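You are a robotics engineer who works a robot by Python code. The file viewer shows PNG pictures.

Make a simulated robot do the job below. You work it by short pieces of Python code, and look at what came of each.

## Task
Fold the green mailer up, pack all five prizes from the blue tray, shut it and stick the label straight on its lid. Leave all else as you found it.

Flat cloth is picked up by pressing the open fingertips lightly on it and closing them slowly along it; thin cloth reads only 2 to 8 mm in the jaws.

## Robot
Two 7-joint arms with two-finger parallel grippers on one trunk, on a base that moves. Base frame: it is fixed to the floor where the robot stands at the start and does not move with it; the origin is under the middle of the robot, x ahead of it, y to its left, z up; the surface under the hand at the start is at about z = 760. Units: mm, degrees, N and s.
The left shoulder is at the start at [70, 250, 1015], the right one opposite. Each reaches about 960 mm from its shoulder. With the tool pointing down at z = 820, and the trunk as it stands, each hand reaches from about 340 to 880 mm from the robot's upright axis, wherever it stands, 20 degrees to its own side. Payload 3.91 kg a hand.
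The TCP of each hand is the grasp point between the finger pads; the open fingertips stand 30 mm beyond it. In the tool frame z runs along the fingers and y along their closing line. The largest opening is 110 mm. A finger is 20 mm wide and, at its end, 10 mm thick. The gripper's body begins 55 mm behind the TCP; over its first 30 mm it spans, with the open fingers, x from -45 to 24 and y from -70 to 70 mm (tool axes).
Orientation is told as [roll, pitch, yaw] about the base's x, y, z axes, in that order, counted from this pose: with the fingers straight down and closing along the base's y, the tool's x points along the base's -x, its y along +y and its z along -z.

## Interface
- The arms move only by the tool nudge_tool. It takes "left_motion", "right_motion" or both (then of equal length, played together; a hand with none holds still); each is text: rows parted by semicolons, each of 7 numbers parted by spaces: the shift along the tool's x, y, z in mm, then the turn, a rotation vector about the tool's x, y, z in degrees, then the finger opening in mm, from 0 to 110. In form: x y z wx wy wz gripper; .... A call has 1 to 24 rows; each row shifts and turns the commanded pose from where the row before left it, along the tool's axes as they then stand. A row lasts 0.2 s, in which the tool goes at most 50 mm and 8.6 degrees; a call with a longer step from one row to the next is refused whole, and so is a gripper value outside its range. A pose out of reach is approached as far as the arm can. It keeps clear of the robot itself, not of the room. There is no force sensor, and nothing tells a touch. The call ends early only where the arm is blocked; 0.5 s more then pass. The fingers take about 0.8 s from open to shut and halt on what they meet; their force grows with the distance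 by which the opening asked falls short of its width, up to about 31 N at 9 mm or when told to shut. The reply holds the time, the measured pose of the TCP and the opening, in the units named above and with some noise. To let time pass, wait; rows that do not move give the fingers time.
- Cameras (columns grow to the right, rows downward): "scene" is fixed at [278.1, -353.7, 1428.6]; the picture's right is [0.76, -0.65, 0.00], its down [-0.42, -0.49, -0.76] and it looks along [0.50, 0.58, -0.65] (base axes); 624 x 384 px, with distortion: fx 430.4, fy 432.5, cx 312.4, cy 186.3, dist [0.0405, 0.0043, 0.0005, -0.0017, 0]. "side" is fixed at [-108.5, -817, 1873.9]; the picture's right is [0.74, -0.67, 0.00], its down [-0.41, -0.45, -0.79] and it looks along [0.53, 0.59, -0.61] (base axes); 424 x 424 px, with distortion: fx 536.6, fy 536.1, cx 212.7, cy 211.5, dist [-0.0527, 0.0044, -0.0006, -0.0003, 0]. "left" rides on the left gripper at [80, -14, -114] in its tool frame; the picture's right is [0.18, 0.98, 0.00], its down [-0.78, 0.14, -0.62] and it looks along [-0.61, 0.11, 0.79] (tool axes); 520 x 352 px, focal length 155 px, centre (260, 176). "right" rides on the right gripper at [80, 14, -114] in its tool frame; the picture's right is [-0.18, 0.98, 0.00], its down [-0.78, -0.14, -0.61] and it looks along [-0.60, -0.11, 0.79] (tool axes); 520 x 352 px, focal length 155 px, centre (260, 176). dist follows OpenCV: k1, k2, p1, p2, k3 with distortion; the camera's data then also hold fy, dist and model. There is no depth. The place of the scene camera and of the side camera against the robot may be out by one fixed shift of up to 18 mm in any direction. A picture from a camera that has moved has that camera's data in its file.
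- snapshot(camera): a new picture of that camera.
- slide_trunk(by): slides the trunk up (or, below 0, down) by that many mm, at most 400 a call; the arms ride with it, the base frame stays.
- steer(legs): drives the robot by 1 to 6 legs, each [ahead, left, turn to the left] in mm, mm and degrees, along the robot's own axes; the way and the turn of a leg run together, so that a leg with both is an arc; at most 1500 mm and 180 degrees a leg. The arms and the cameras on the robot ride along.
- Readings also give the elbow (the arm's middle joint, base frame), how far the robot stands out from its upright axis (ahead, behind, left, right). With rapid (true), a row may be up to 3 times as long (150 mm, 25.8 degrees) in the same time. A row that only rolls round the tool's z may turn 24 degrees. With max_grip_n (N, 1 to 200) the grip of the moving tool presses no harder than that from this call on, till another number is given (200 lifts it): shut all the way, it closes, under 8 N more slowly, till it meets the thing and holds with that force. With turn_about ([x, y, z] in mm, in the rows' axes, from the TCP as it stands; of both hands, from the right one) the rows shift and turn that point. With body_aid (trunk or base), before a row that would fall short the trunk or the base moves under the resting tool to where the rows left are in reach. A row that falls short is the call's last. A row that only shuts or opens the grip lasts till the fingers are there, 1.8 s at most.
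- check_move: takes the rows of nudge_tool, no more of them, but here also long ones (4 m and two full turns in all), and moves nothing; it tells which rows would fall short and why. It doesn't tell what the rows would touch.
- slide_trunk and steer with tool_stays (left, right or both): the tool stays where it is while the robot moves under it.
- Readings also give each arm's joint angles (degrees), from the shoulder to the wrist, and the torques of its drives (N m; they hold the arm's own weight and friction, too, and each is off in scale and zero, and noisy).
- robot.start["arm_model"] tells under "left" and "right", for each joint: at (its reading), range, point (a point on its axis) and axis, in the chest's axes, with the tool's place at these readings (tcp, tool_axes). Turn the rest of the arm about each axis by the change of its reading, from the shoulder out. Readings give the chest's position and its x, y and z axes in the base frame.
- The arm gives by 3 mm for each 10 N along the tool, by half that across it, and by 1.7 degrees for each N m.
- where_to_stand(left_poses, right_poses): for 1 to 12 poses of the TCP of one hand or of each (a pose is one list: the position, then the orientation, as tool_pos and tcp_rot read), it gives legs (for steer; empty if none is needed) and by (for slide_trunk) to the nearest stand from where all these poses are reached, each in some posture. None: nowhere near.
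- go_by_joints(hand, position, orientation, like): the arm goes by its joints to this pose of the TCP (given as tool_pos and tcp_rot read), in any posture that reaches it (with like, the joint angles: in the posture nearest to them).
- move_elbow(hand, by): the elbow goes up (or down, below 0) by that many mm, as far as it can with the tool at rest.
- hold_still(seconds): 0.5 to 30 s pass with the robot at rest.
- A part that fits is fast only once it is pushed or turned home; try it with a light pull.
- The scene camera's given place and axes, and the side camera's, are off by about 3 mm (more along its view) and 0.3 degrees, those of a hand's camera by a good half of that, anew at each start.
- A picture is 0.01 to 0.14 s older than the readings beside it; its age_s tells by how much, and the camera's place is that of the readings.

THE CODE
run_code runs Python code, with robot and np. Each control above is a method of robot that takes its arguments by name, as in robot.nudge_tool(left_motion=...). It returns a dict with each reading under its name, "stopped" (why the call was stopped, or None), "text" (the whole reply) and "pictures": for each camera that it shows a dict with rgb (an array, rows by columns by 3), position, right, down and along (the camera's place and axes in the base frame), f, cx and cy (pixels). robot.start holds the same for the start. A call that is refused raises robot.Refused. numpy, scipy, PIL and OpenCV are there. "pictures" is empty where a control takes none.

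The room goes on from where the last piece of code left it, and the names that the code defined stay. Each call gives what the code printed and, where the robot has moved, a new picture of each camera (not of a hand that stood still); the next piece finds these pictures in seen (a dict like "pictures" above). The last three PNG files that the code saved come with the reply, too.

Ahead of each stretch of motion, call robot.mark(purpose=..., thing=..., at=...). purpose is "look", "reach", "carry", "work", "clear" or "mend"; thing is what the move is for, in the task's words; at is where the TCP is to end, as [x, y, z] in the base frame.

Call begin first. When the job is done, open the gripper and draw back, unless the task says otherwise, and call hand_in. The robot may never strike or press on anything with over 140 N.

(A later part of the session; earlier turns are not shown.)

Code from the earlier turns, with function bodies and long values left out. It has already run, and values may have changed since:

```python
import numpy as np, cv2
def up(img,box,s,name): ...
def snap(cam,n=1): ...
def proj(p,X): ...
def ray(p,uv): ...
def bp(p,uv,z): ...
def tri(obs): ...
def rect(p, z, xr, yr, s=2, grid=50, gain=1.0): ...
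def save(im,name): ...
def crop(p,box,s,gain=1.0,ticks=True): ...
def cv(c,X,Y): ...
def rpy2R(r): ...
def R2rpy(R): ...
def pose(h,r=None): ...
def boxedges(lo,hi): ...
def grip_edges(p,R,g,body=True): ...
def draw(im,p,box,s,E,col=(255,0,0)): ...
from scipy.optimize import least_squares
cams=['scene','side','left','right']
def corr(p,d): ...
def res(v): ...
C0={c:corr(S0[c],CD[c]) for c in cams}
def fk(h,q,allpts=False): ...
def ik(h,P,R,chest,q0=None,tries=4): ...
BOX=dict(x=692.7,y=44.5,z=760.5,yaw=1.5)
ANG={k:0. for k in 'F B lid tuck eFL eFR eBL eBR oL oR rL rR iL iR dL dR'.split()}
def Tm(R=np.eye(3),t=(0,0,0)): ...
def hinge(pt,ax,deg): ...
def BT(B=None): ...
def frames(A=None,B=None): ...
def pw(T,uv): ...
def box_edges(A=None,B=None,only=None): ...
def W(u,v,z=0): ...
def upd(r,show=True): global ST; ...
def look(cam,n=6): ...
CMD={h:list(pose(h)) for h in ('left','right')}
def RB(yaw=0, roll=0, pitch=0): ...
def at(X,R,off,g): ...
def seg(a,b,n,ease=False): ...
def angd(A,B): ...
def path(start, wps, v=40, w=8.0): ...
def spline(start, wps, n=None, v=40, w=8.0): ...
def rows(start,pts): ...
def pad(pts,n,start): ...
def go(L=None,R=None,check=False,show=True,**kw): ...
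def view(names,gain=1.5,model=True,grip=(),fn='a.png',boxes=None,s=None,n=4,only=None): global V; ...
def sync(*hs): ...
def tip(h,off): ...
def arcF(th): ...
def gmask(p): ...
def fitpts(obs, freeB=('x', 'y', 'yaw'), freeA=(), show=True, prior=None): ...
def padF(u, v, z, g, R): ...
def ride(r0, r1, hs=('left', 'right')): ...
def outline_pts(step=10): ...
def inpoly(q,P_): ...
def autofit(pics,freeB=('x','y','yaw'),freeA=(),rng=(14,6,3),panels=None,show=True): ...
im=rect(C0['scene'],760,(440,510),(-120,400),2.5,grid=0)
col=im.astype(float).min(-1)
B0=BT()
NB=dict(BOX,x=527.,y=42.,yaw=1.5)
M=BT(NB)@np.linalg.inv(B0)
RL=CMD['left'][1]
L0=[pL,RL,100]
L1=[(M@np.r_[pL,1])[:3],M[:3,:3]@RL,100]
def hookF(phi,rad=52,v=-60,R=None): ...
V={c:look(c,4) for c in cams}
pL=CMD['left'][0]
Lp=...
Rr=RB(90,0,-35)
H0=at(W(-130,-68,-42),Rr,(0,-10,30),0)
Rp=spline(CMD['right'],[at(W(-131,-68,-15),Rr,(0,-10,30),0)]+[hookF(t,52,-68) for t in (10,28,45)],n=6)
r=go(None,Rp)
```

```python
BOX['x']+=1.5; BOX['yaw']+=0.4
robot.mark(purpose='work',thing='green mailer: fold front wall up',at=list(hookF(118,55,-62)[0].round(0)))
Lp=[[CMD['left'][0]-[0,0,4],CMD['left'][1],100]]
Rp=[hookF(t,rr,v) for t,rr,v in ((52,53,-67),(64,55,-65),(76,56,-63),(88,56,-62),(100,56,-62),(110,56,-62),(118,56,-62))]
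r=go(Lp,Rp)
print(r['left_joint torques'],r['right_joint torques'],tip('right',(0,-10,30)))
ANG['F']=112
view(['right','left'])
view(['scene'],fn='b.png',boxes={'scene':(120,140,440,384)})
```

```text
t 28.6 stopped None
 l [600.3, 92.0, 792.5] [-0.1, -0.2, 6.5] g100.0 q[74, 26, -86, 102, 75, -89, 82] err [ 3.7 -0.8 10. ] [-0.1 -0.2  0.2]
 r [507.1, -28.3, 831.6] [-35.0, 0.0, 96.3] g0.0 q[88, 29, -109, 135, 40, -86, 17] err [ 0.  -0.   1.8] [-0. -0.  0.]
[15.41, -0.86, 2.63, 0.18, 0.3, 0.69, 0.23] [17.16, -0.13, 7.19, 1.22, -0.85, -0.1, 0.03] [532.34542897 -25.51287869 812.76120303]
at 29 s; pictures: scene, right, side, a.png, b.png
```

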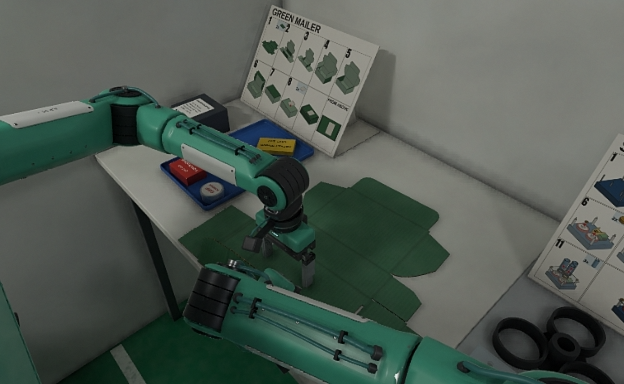

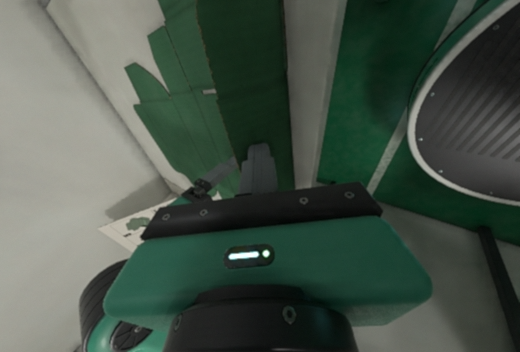

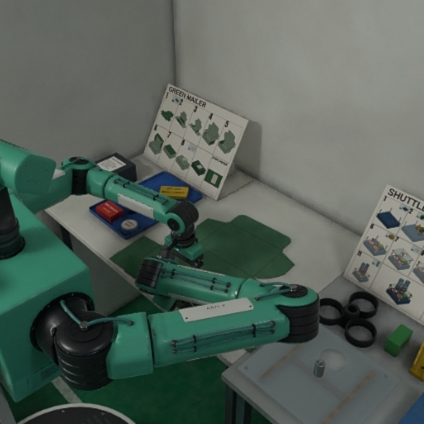

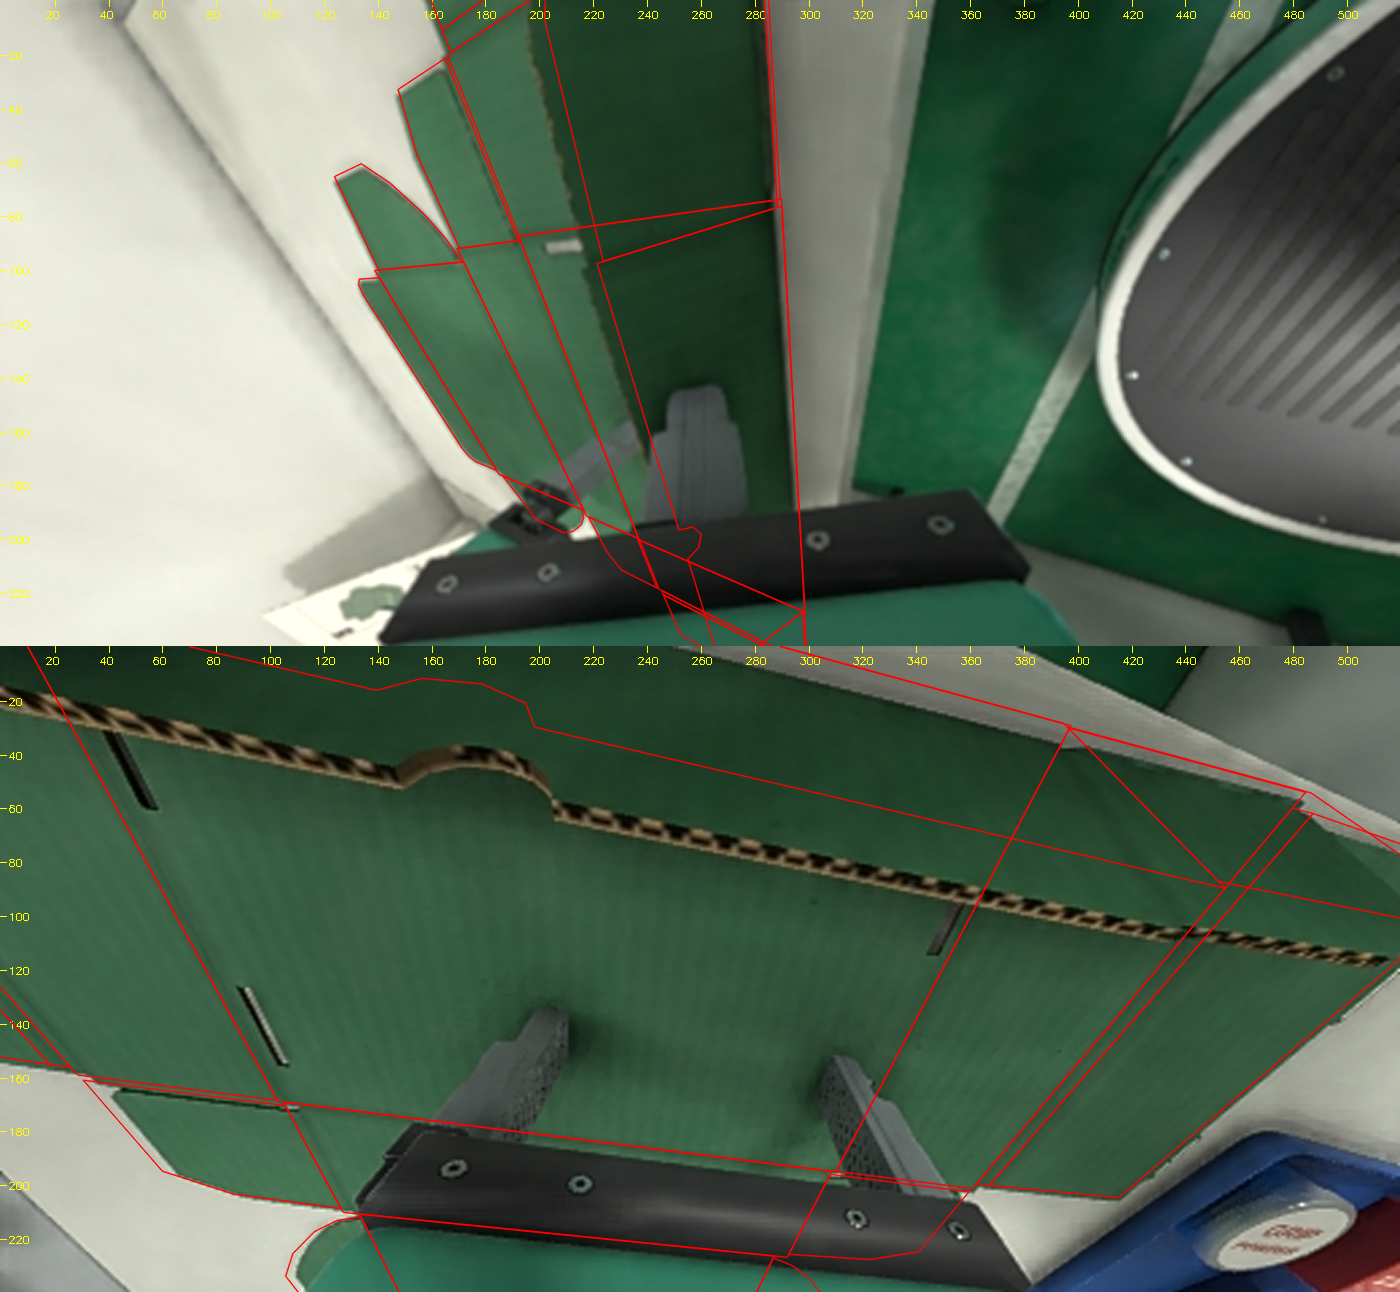

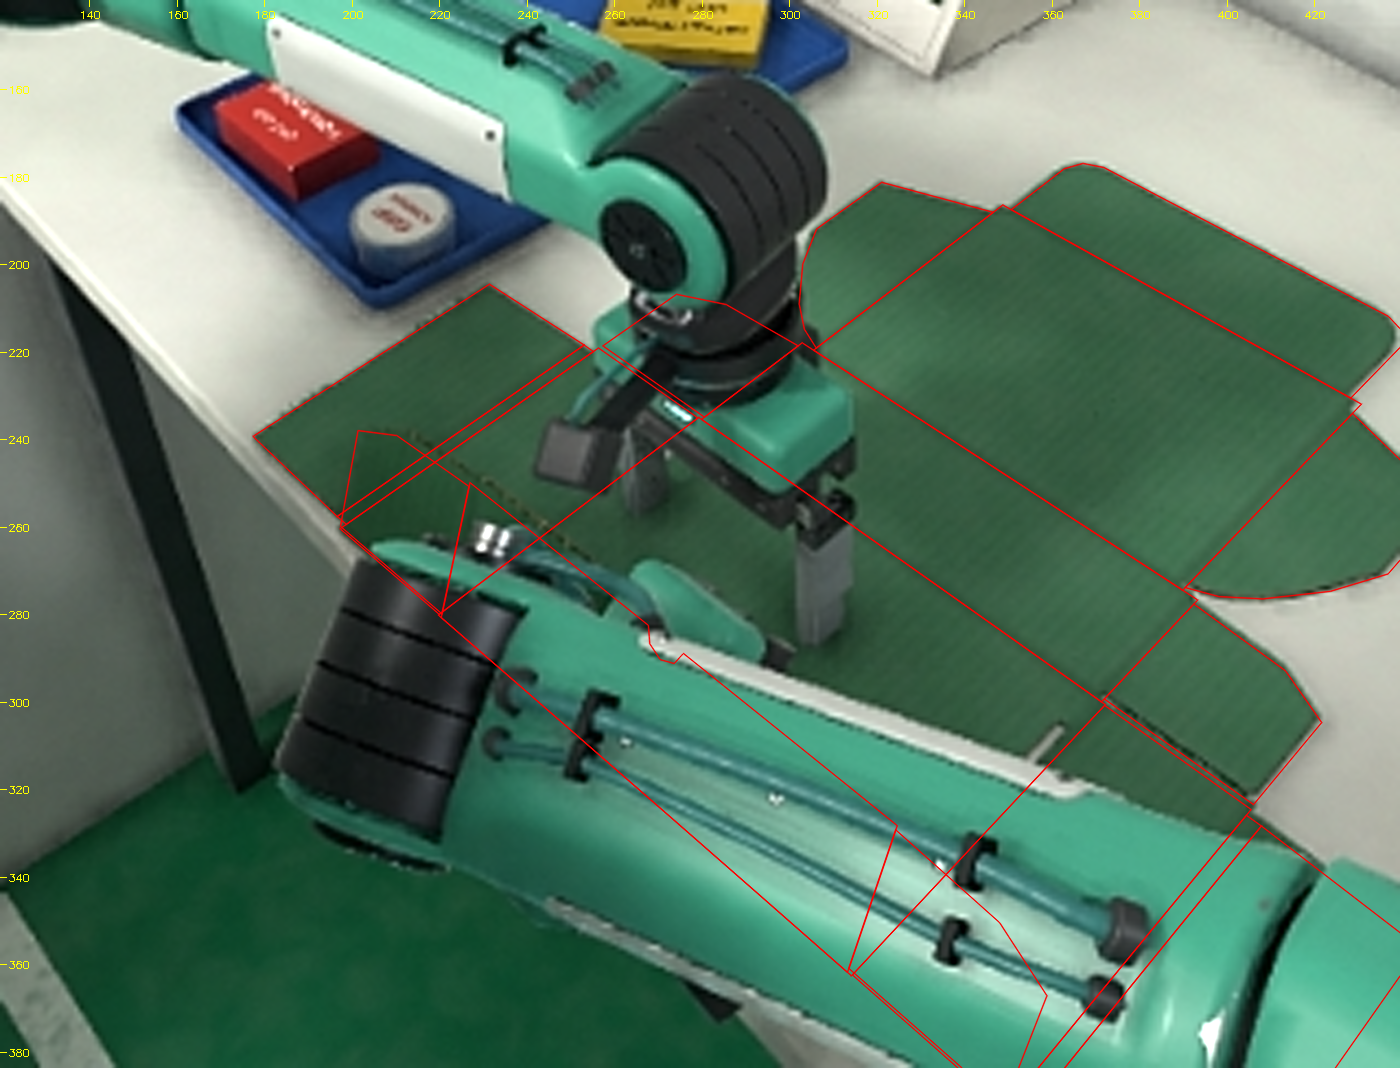

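```python
fitpts([(V['left'],'F',(-151,10),(555/2.692-.5,(808-646)/2.692-.5)),(V['left'],'F',(-151,-10),(402/2.692-.5,(782-646)/2.692-.5))],freeB=(),freeA=('F',))
robot.mark(purpose='clear',thing='green mailer: front wall',at=list(hookF(70,58,-62)[0].round(0)))
r=go(None,[hookF(t,58,-62) for t in (104,86,70)])
print(r['right_joint torques'])
ANG['F']=90
view(['right','left'])
```

```text
{} {'F': np.float64(120.2)} res [-3.   0.3  3.7 -0.7]
t 29.6 stopped None
 l [600.3, 92.0, 792.5] [-0.1, -0.2, 6.5] g100.0 q[74, 26, -86, 102, 75, -89, 82] err [ 3.7 -0.8 10. ] [-0.1 -0.2  0.2]
 r [460.5, -32.7, 834.6] [-35.0, 0.0, 96.2] g0.0 q[86, 27, -109, 141, 38, -93, 22] err [-0.7  0.9 -0.2] [-0.  -0.  -0.1]
[17.69, 0.56, 6.84, 3.73, -0.64, -0.18, -0.03]
at 30 s; pictures: scene, right, side, a.png
```

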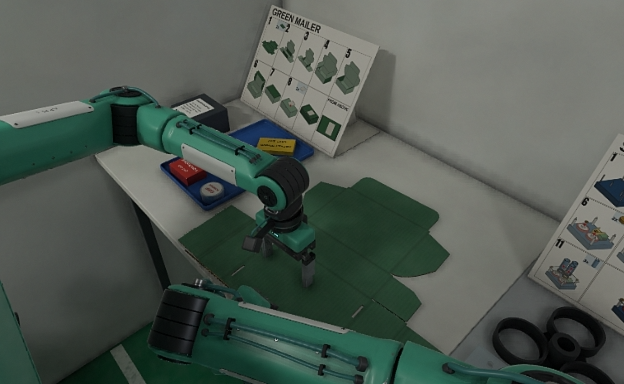

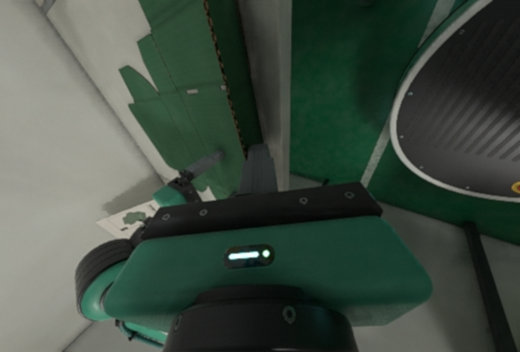

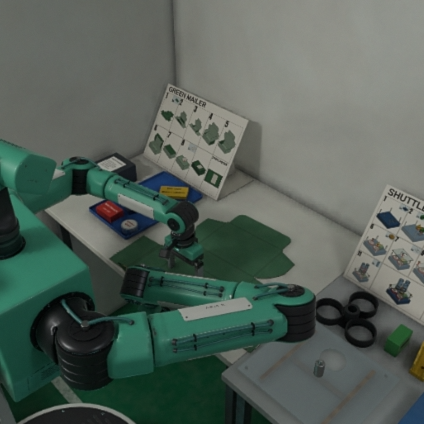

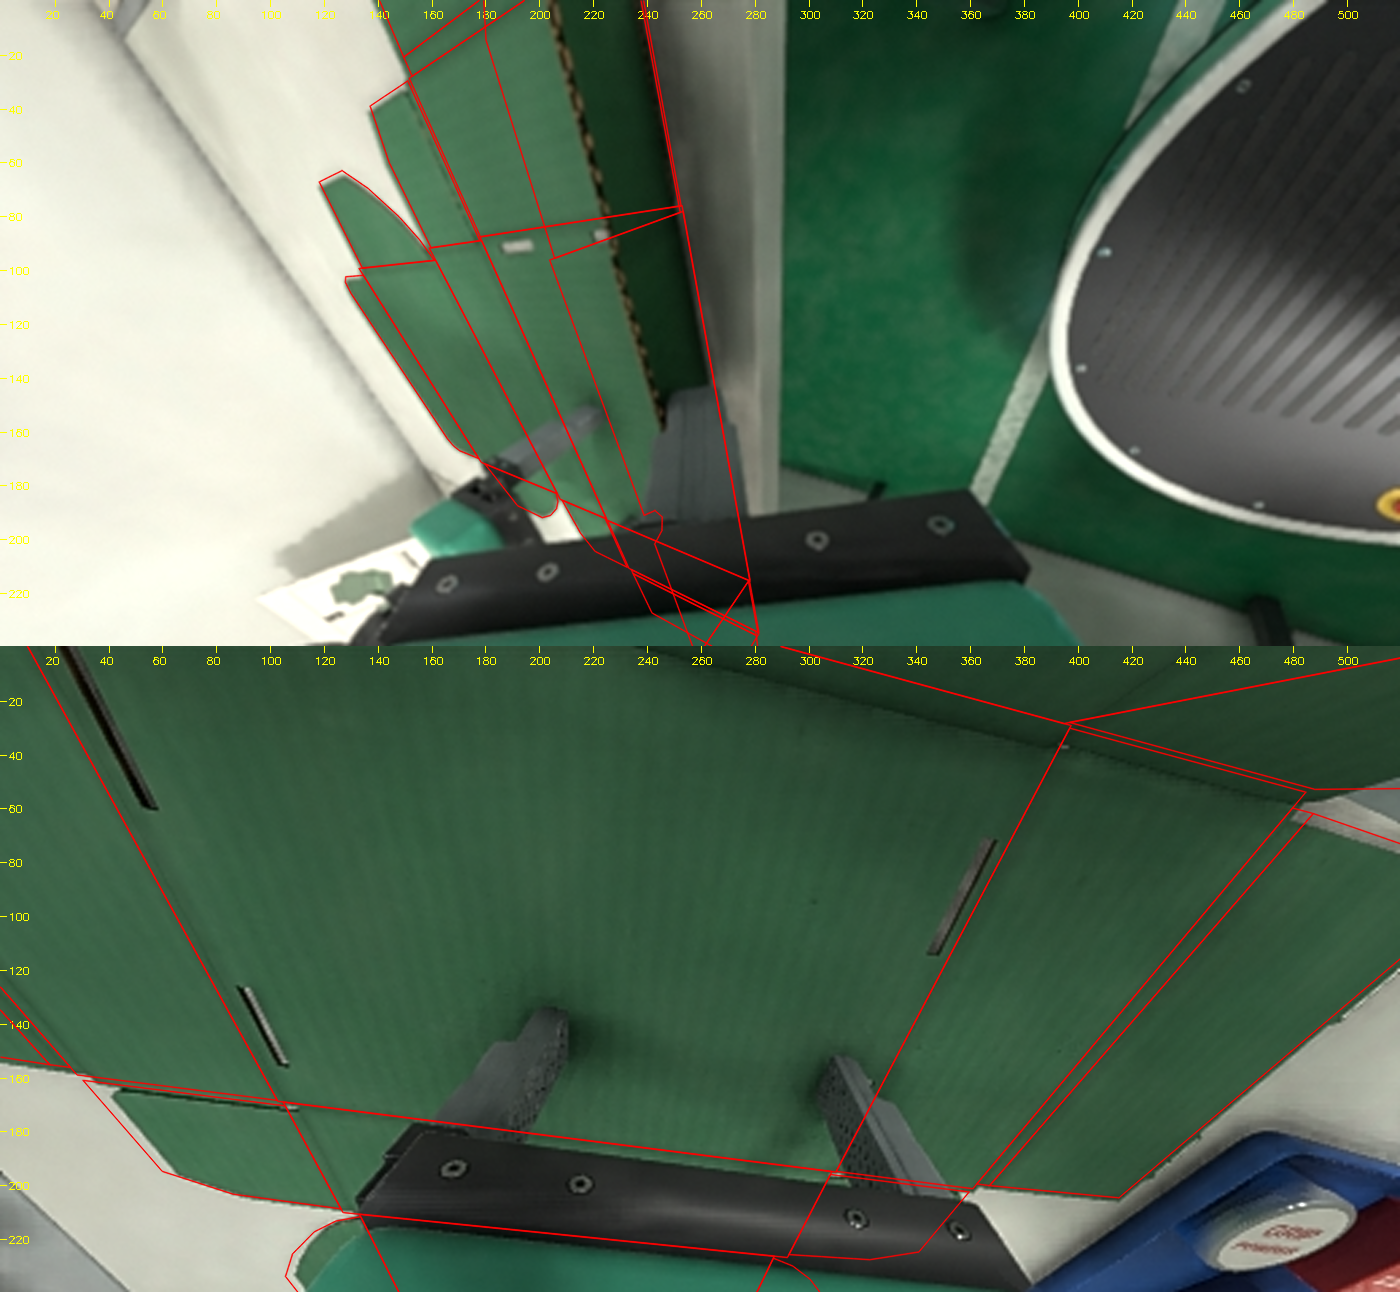

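```python
def fitline(obs,freeA,freeB=(),show=True):
    # obs: (picture, panel, uv_a, uv_b, pixel): the pixel lies on that edge
    def f(v):
        B=dict(BOX);A=dict(ANG)
        for k,x in zip(freeB,v): B[k]=x
        for k,x in zip(freeA,v[len(freeB):]): A[k]=x
        T=frames(A,B); r=[]
        for p,k,a,b,px in obs:
            A_=pw(T[k],a);B_=pw(T[k],b); n=np.cross(A_-p['position'],B_-p['position']); n/=np.linalg.norm(n)
            r.append(n@ray(p,px)*p['f'])
        return np.r_[r,(v-v0)*.003]
    v0=np.array([BOX.get(k,0) for k in freeB]+[ANG[k] for k in freeA],float)
    s=least_squares(f,v0)
    for k,x in zip(freeB,s.x): BOX[k]=float(x)
    for k,x in zip(freeA,s.x[len(freeB):]): ANG[k]=float(x)
    if show: print({k:round(BOX[k],1) for k in freeB},{k:round(ANG[k],1) for k in freeA},s.fun[:len(obs)].round(1))
fitline([(V['right'],'F',(-151,-121,-1.5),(-151,121,-1.5),(612/2.692-.5,250/2.692-.5)),(V['right'],'F',(-151,-121,-1.5),(-151,121,-1.5),(660/2.692-.5,420/2.692-.5))],('F',))
t_=np.linalg.inv(frames()['F'])@np.r_[tip('right',(0,-10,30)),1]; print(t_)
save(crop(V['right'],(190,90,300,200),10,2.5),'a.png')
```

```text
{} {'F': 71.2} [-0.  0.]
[-137.9639843   -61.03970322   -1.86713528    1.        ]
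at 30 s; pictures: a.png
```

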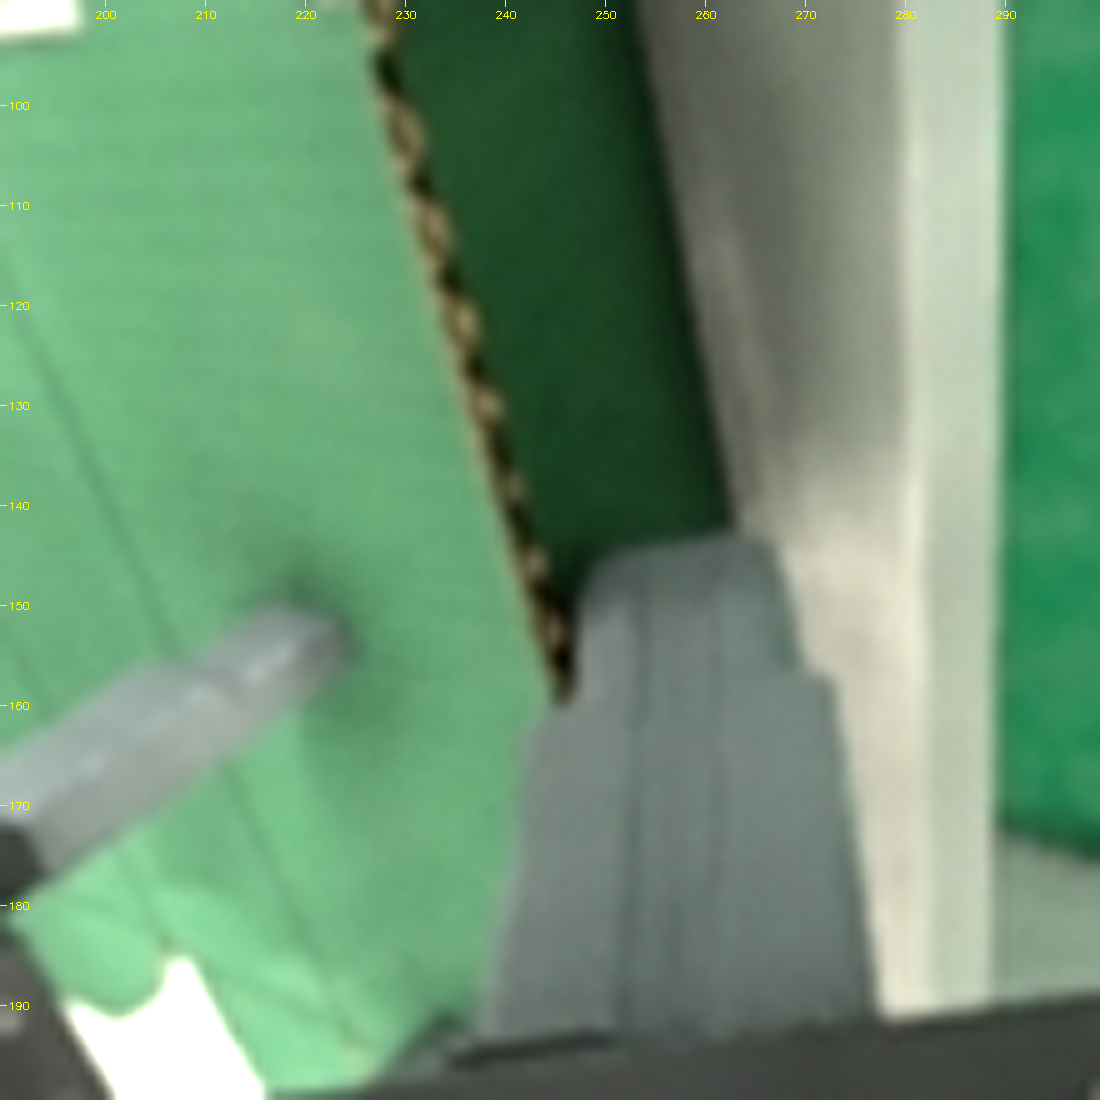

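```python
robot.mark(purpose='clear',thing='green mailer: front wall',at=list(hookF(18,64,-62)[0].round(0)))
r=go(None,[hookF(t,rr,-62) for t,rr in ((52,60),(34,62),(18,64))])
print(r['right_joint torques'])
ANG['F']=50
view(['right'])
view(['scene'],fn='b.png',boxes={'scene':(120,140,440,384)})
```

```text
t 30.7 stopped None
 l [600.3, 92.0, 792.5] [-0.1, -0.2, 6.5] g100.0 q[74, 26, -87, 102, 74, -89, 82] err [ 3.7 -0.8 10. ] [-0.1 -0.2  0.2]
 r [419.6, -37.2, 799.4] [-35.0, 0.0, 96.3] g0.0 q[80, 24, -116, 144, 30, -97, 28] err [-0.9  1.2 -0.7] [-0. -0.  0.]
[17.32, 1.39, 5.74, 4.46, -0.49, -0.2, 0.02]
at 31 s; pictures: scene, right, side, a.png, b.png
```

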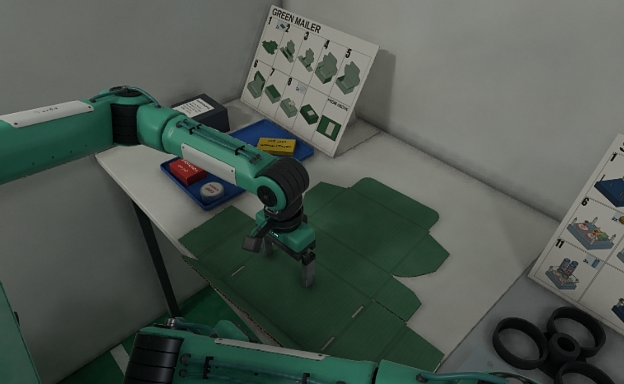

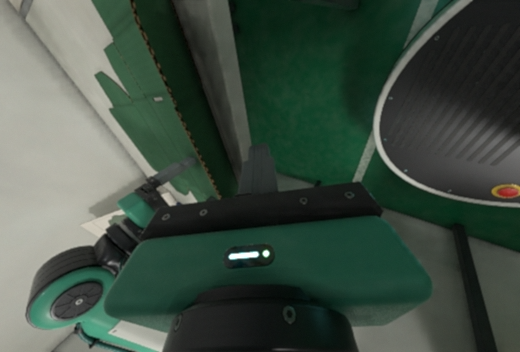

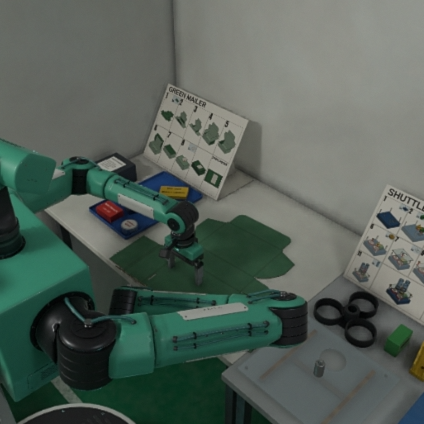

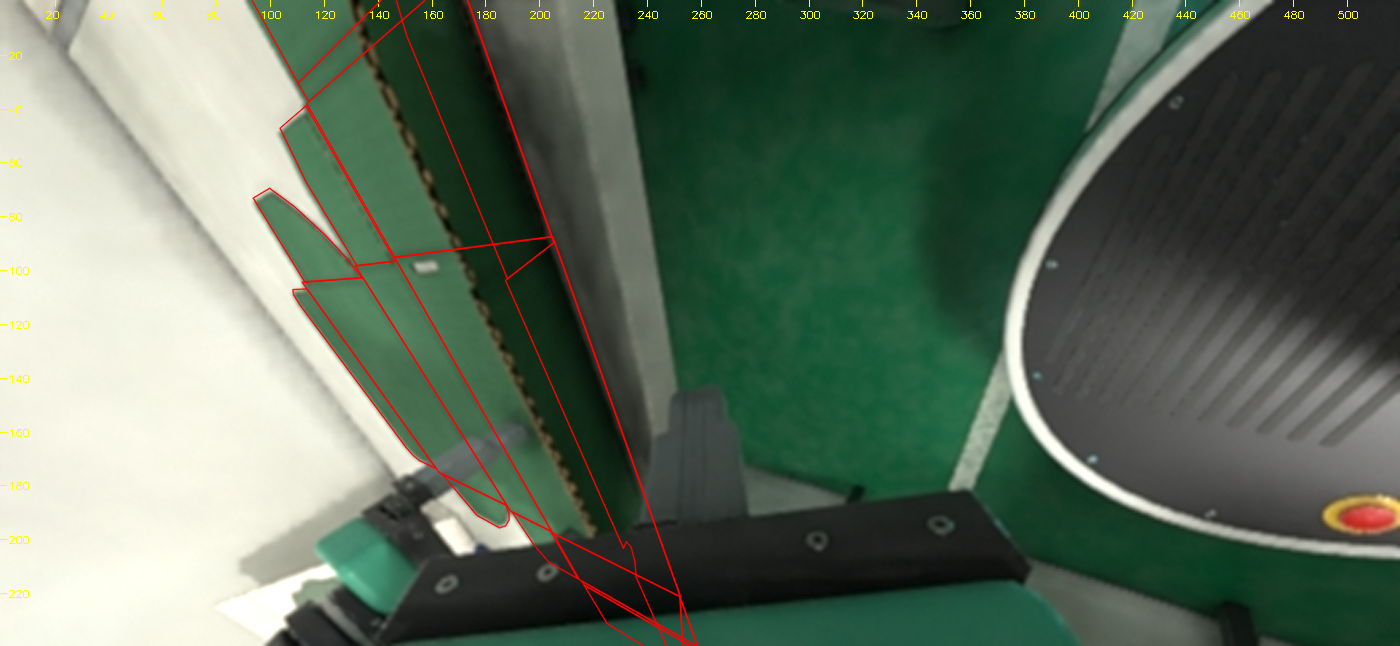

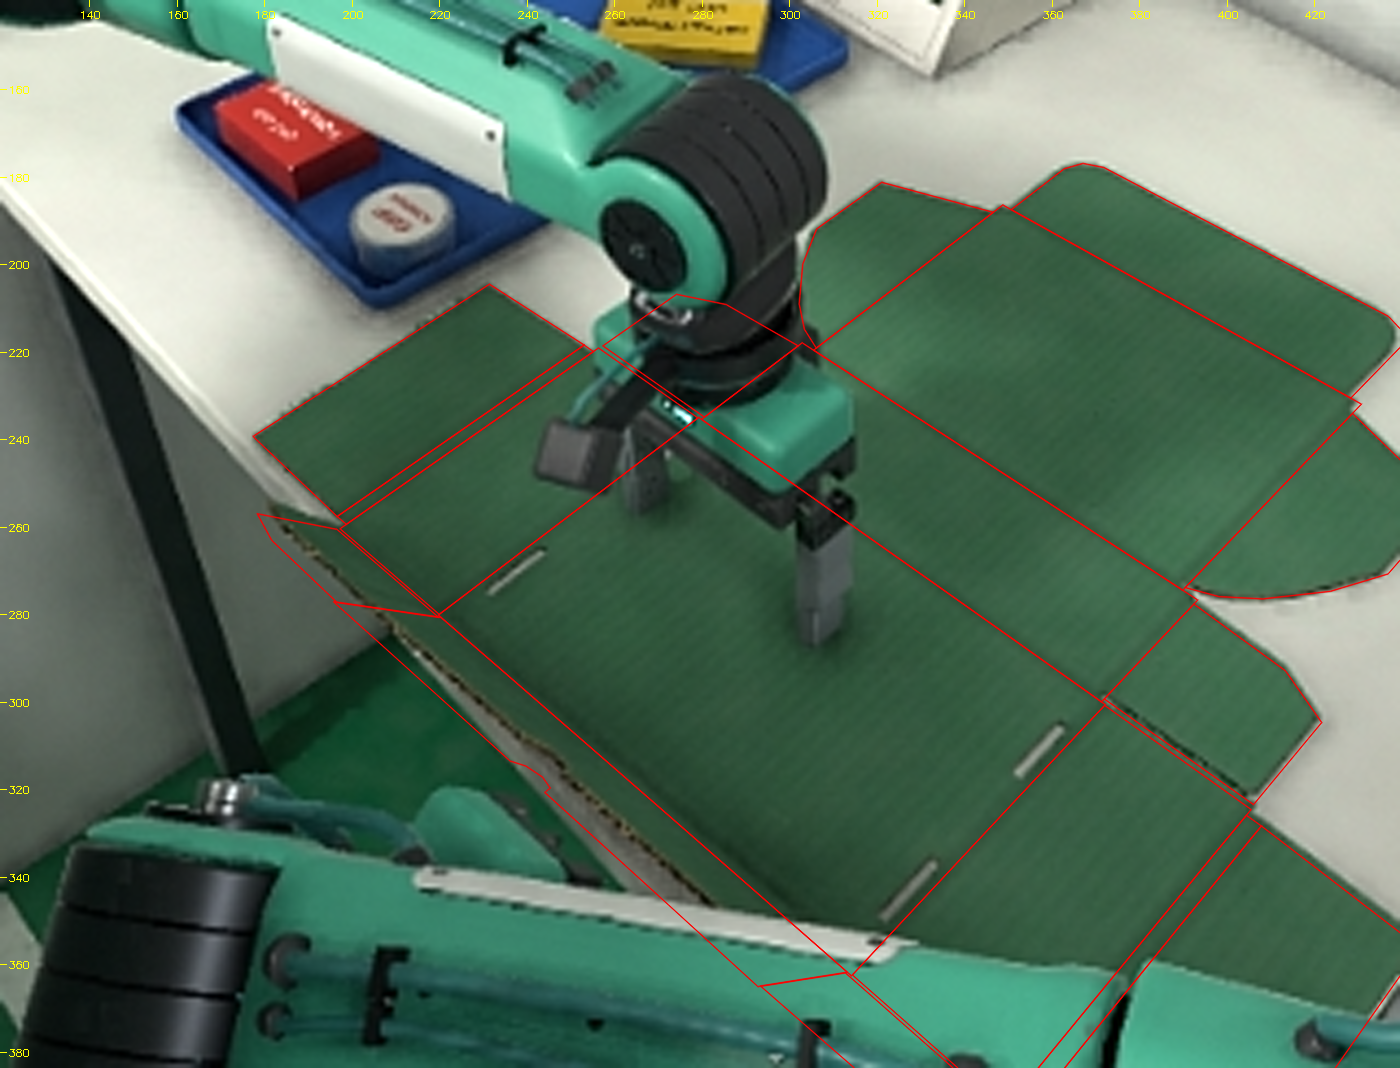

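```python
fitline([(V['right'],'F',(-151,-121,-1.5),(-151,121,-1.5),(470/2.692-.5,272/2.692-.5)),(V['right'],'F',(-151,-121,-1.5),(-151,121,-1.5),(590/2.692-.5,525/2.692-.5))],('F',))
fitline([(V['scene'],'F',(-151,-121,-1.5),(-151,121,-1.5),(120+690/4.375-.5,140+885/4.375-.5)),(V['scene'],'F',(-151,-121,-1.5),(-151,121,-1.5),(120+440/4.375-.5,140+672/4.375-.5))],('F',))
```

```text
{} {'F': 58.3} [-0.3  0.4]
{} {'F': 58.3} [ 0.7 -0.8]
at 31 s; pictures: none, as the robot has not moved
```

```python
def pushF(phi,rad,v=-62,R=None,T=3.0):
    # put the closed fingertips' leading corner on the wall's outer face, the wall being at angle phi
    R=Rr if R is None else R
    Tf=BT()@hinge((-80,0,0),(0,1,0),phi); n=Tf[:3,2]
    c=pw(Tf,(-80-rad,v,-T+1.5)); offs=np.array([(0,-10,30),(0,10,30)],float)
    lead=max((R@o)@n for o in offs); mid=R@np.array([0,0,30.])
    return [c-mid-n*(lead-mid@n),R,0]
robot.mark(purpose='work',thing='green mailer: crease front wall',at=list(pushF(153,52)[0].round(0)))
Rp=[pushF(t,rr) for t,rr in ((45,54),(70,52),(92,52),(112,52),(130,52),(144,52),(153,52))]
r=go(None,Rp); print(r['right_joint torques'])
ANG['F']=153
view(['right','left'])
Vh=dict(V)
robot.mark(purpose='clear',thing='green mailer: front wall',at=list(pushF(55,60)[0].round(0)))
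r=go(None,[pushF(t,rr) for t,rr in ((135,53),(110,55),(82,58),(55,60))]); print(r['right_joint torques'])
ANG['F']=85
view(['right','left'],fn='b.png')
```

```text
t 32.5 stopped None
 l [600.6, 91.8, 792.5] [0.0, -0.4, 6.5] g99.7 q[74, 26, -86, 102, 74, -89, 82] err [ 4. -1. 10.] [ 0.  -0.4  0.2]
 r [531.0, -25.2, 817.2] [-35.1, -0.1, 96.3] g0.0 q[87, 29, -110, 130, 39, -83, 14] err [-2.8 -0.   4.9] [ 0.1 -0.1  0. ]
[16.1, 1.7, 4.61, -1.7, -0.61, -0.09, -0.01]
t 34.2 stopped None
 l [600.6, 91.8, 792.5] [0.0, -0.3, 6.5] g99.7 q[74, 26, -87, 102, 74, -89, 82] err [ 4. -1. 10.] [ 0.  -0.3  0.2]
 r [445.0, -33.7, 828.3] [-35.0, 0.0, 96.4] g0.0 q[85, 26, -111, 143, 36, -94, 24] err [-0.6  1.8 -0.3] [-0.  -0.   0.1]
[17.77, 0.74, 5.92, 2.71, -0.5, -0.31, 0.08]
at 34 s; pictures: scene, right, side, a.png, b.png
```

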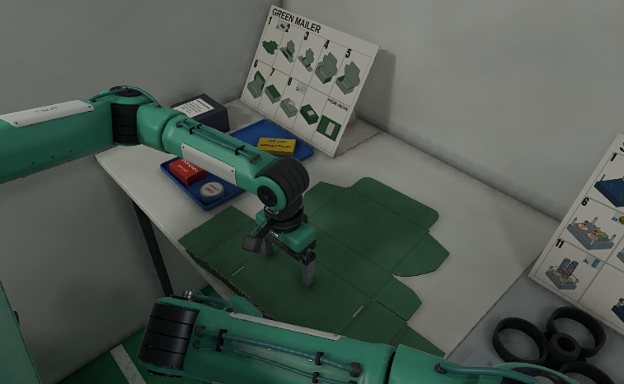

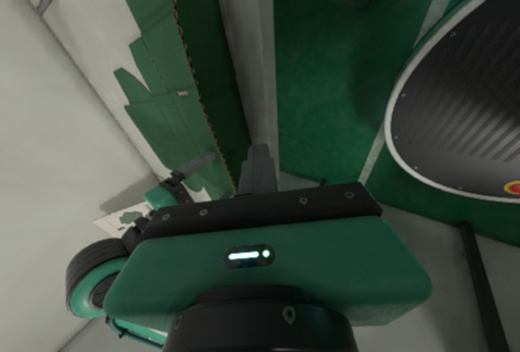

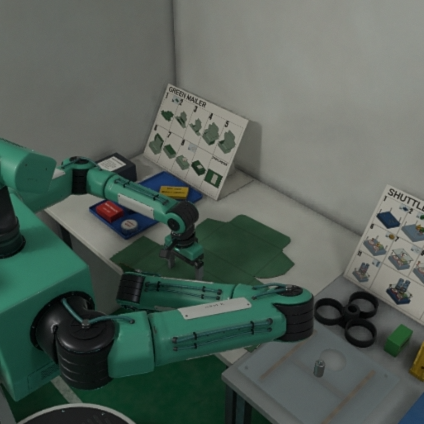

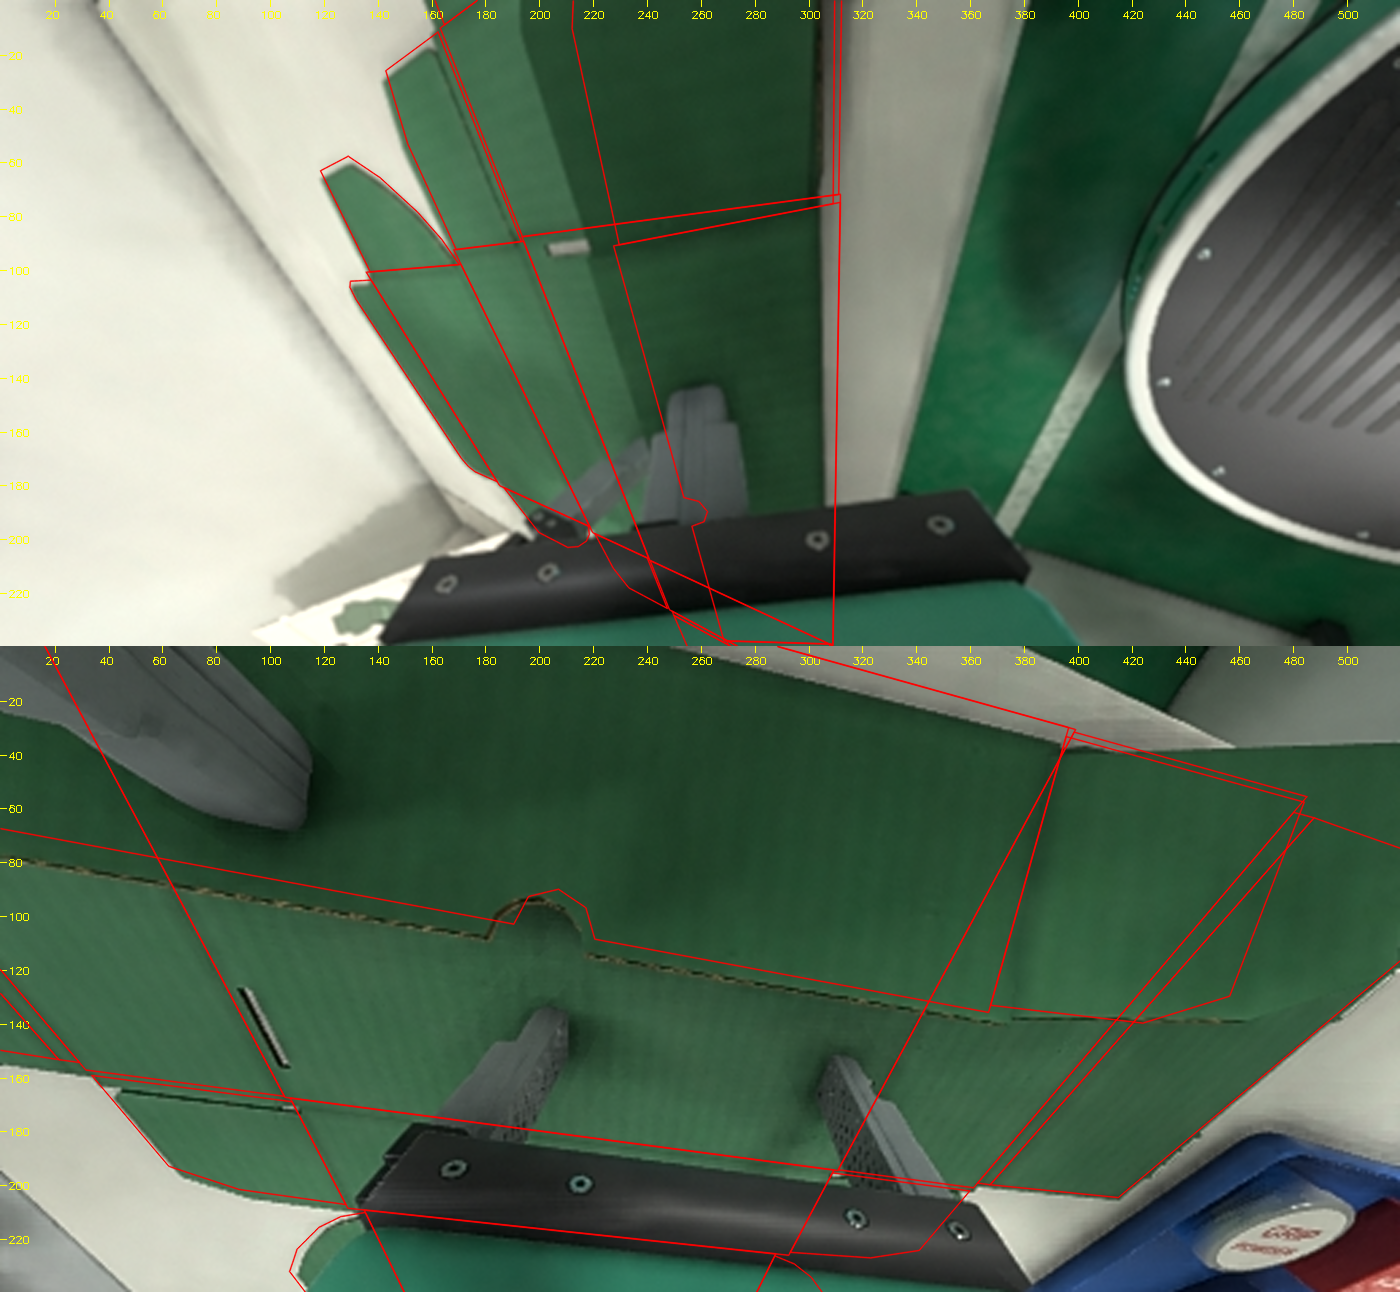

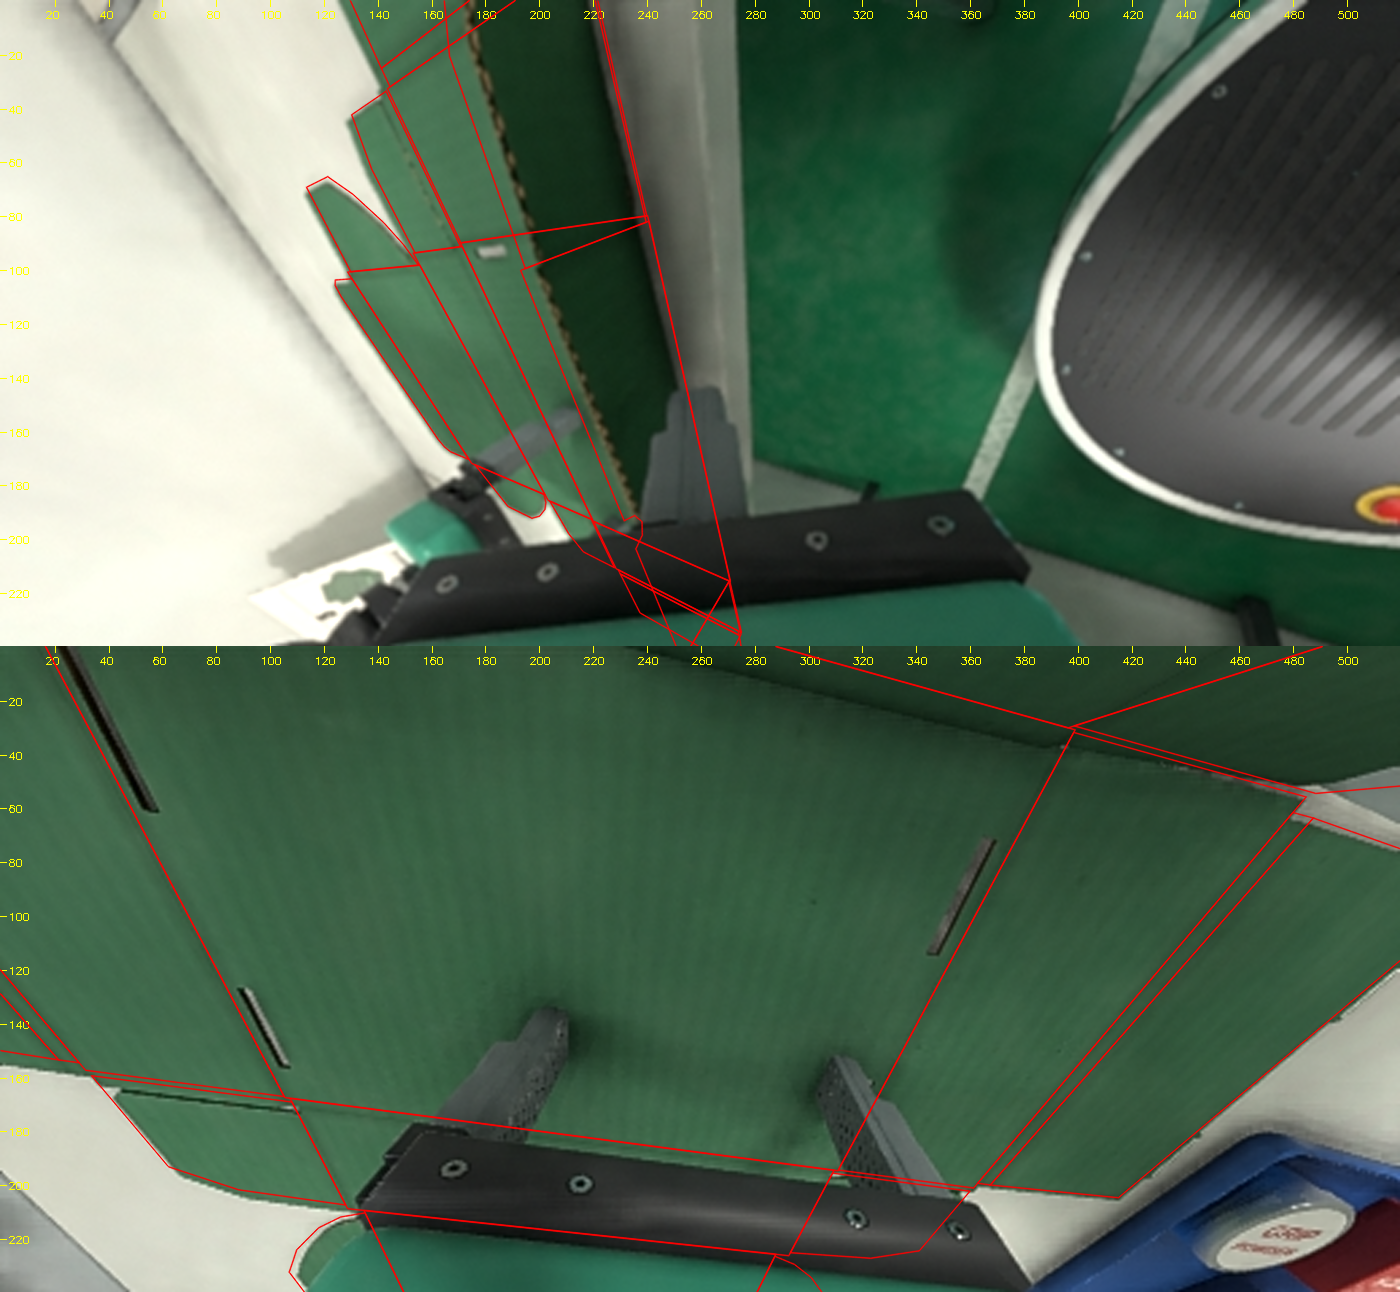

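```python
s=2.692
fitpts([(Vh['left'],'F',(-151,10,-1),(587/s-.5,(956-646)/s-.5)),(Vh['left'],'F',(-151,-10,-1),(489/s-.5,(938-646)/s-.5)),(Vh['left'],'F',(-151,121,-1),(1008/s-.5,(1022-646)/s-.5))],freeB=(),freeA=('F',))
fitline([(V['right'],'F',(-151,-121,-1.5),(-151,121,-1.5),(545/s-.5,272/s-.5)),(V['right'],'F',(-151,-121,-1.5),(-151,121,-1.5),(633/s-.5,510/s-.5))],('F',))
view(['scene'],fn='a.png',boxes={'scene':(160,220,360,384)},gain=1.9,n=8)
view(['side'],fn='b.png',boxes={'side':(95,200,275,340)},gain=1.7,n=8)
```

```text
{} {'F': np.float64(148.5)} res [ 1.1 -9.2  5.4 -8.5 -0.6 -4.7]
{} {'F': 172.5} [-0.4  0.6]
at 34 s; pictures: a.png, b.png
```

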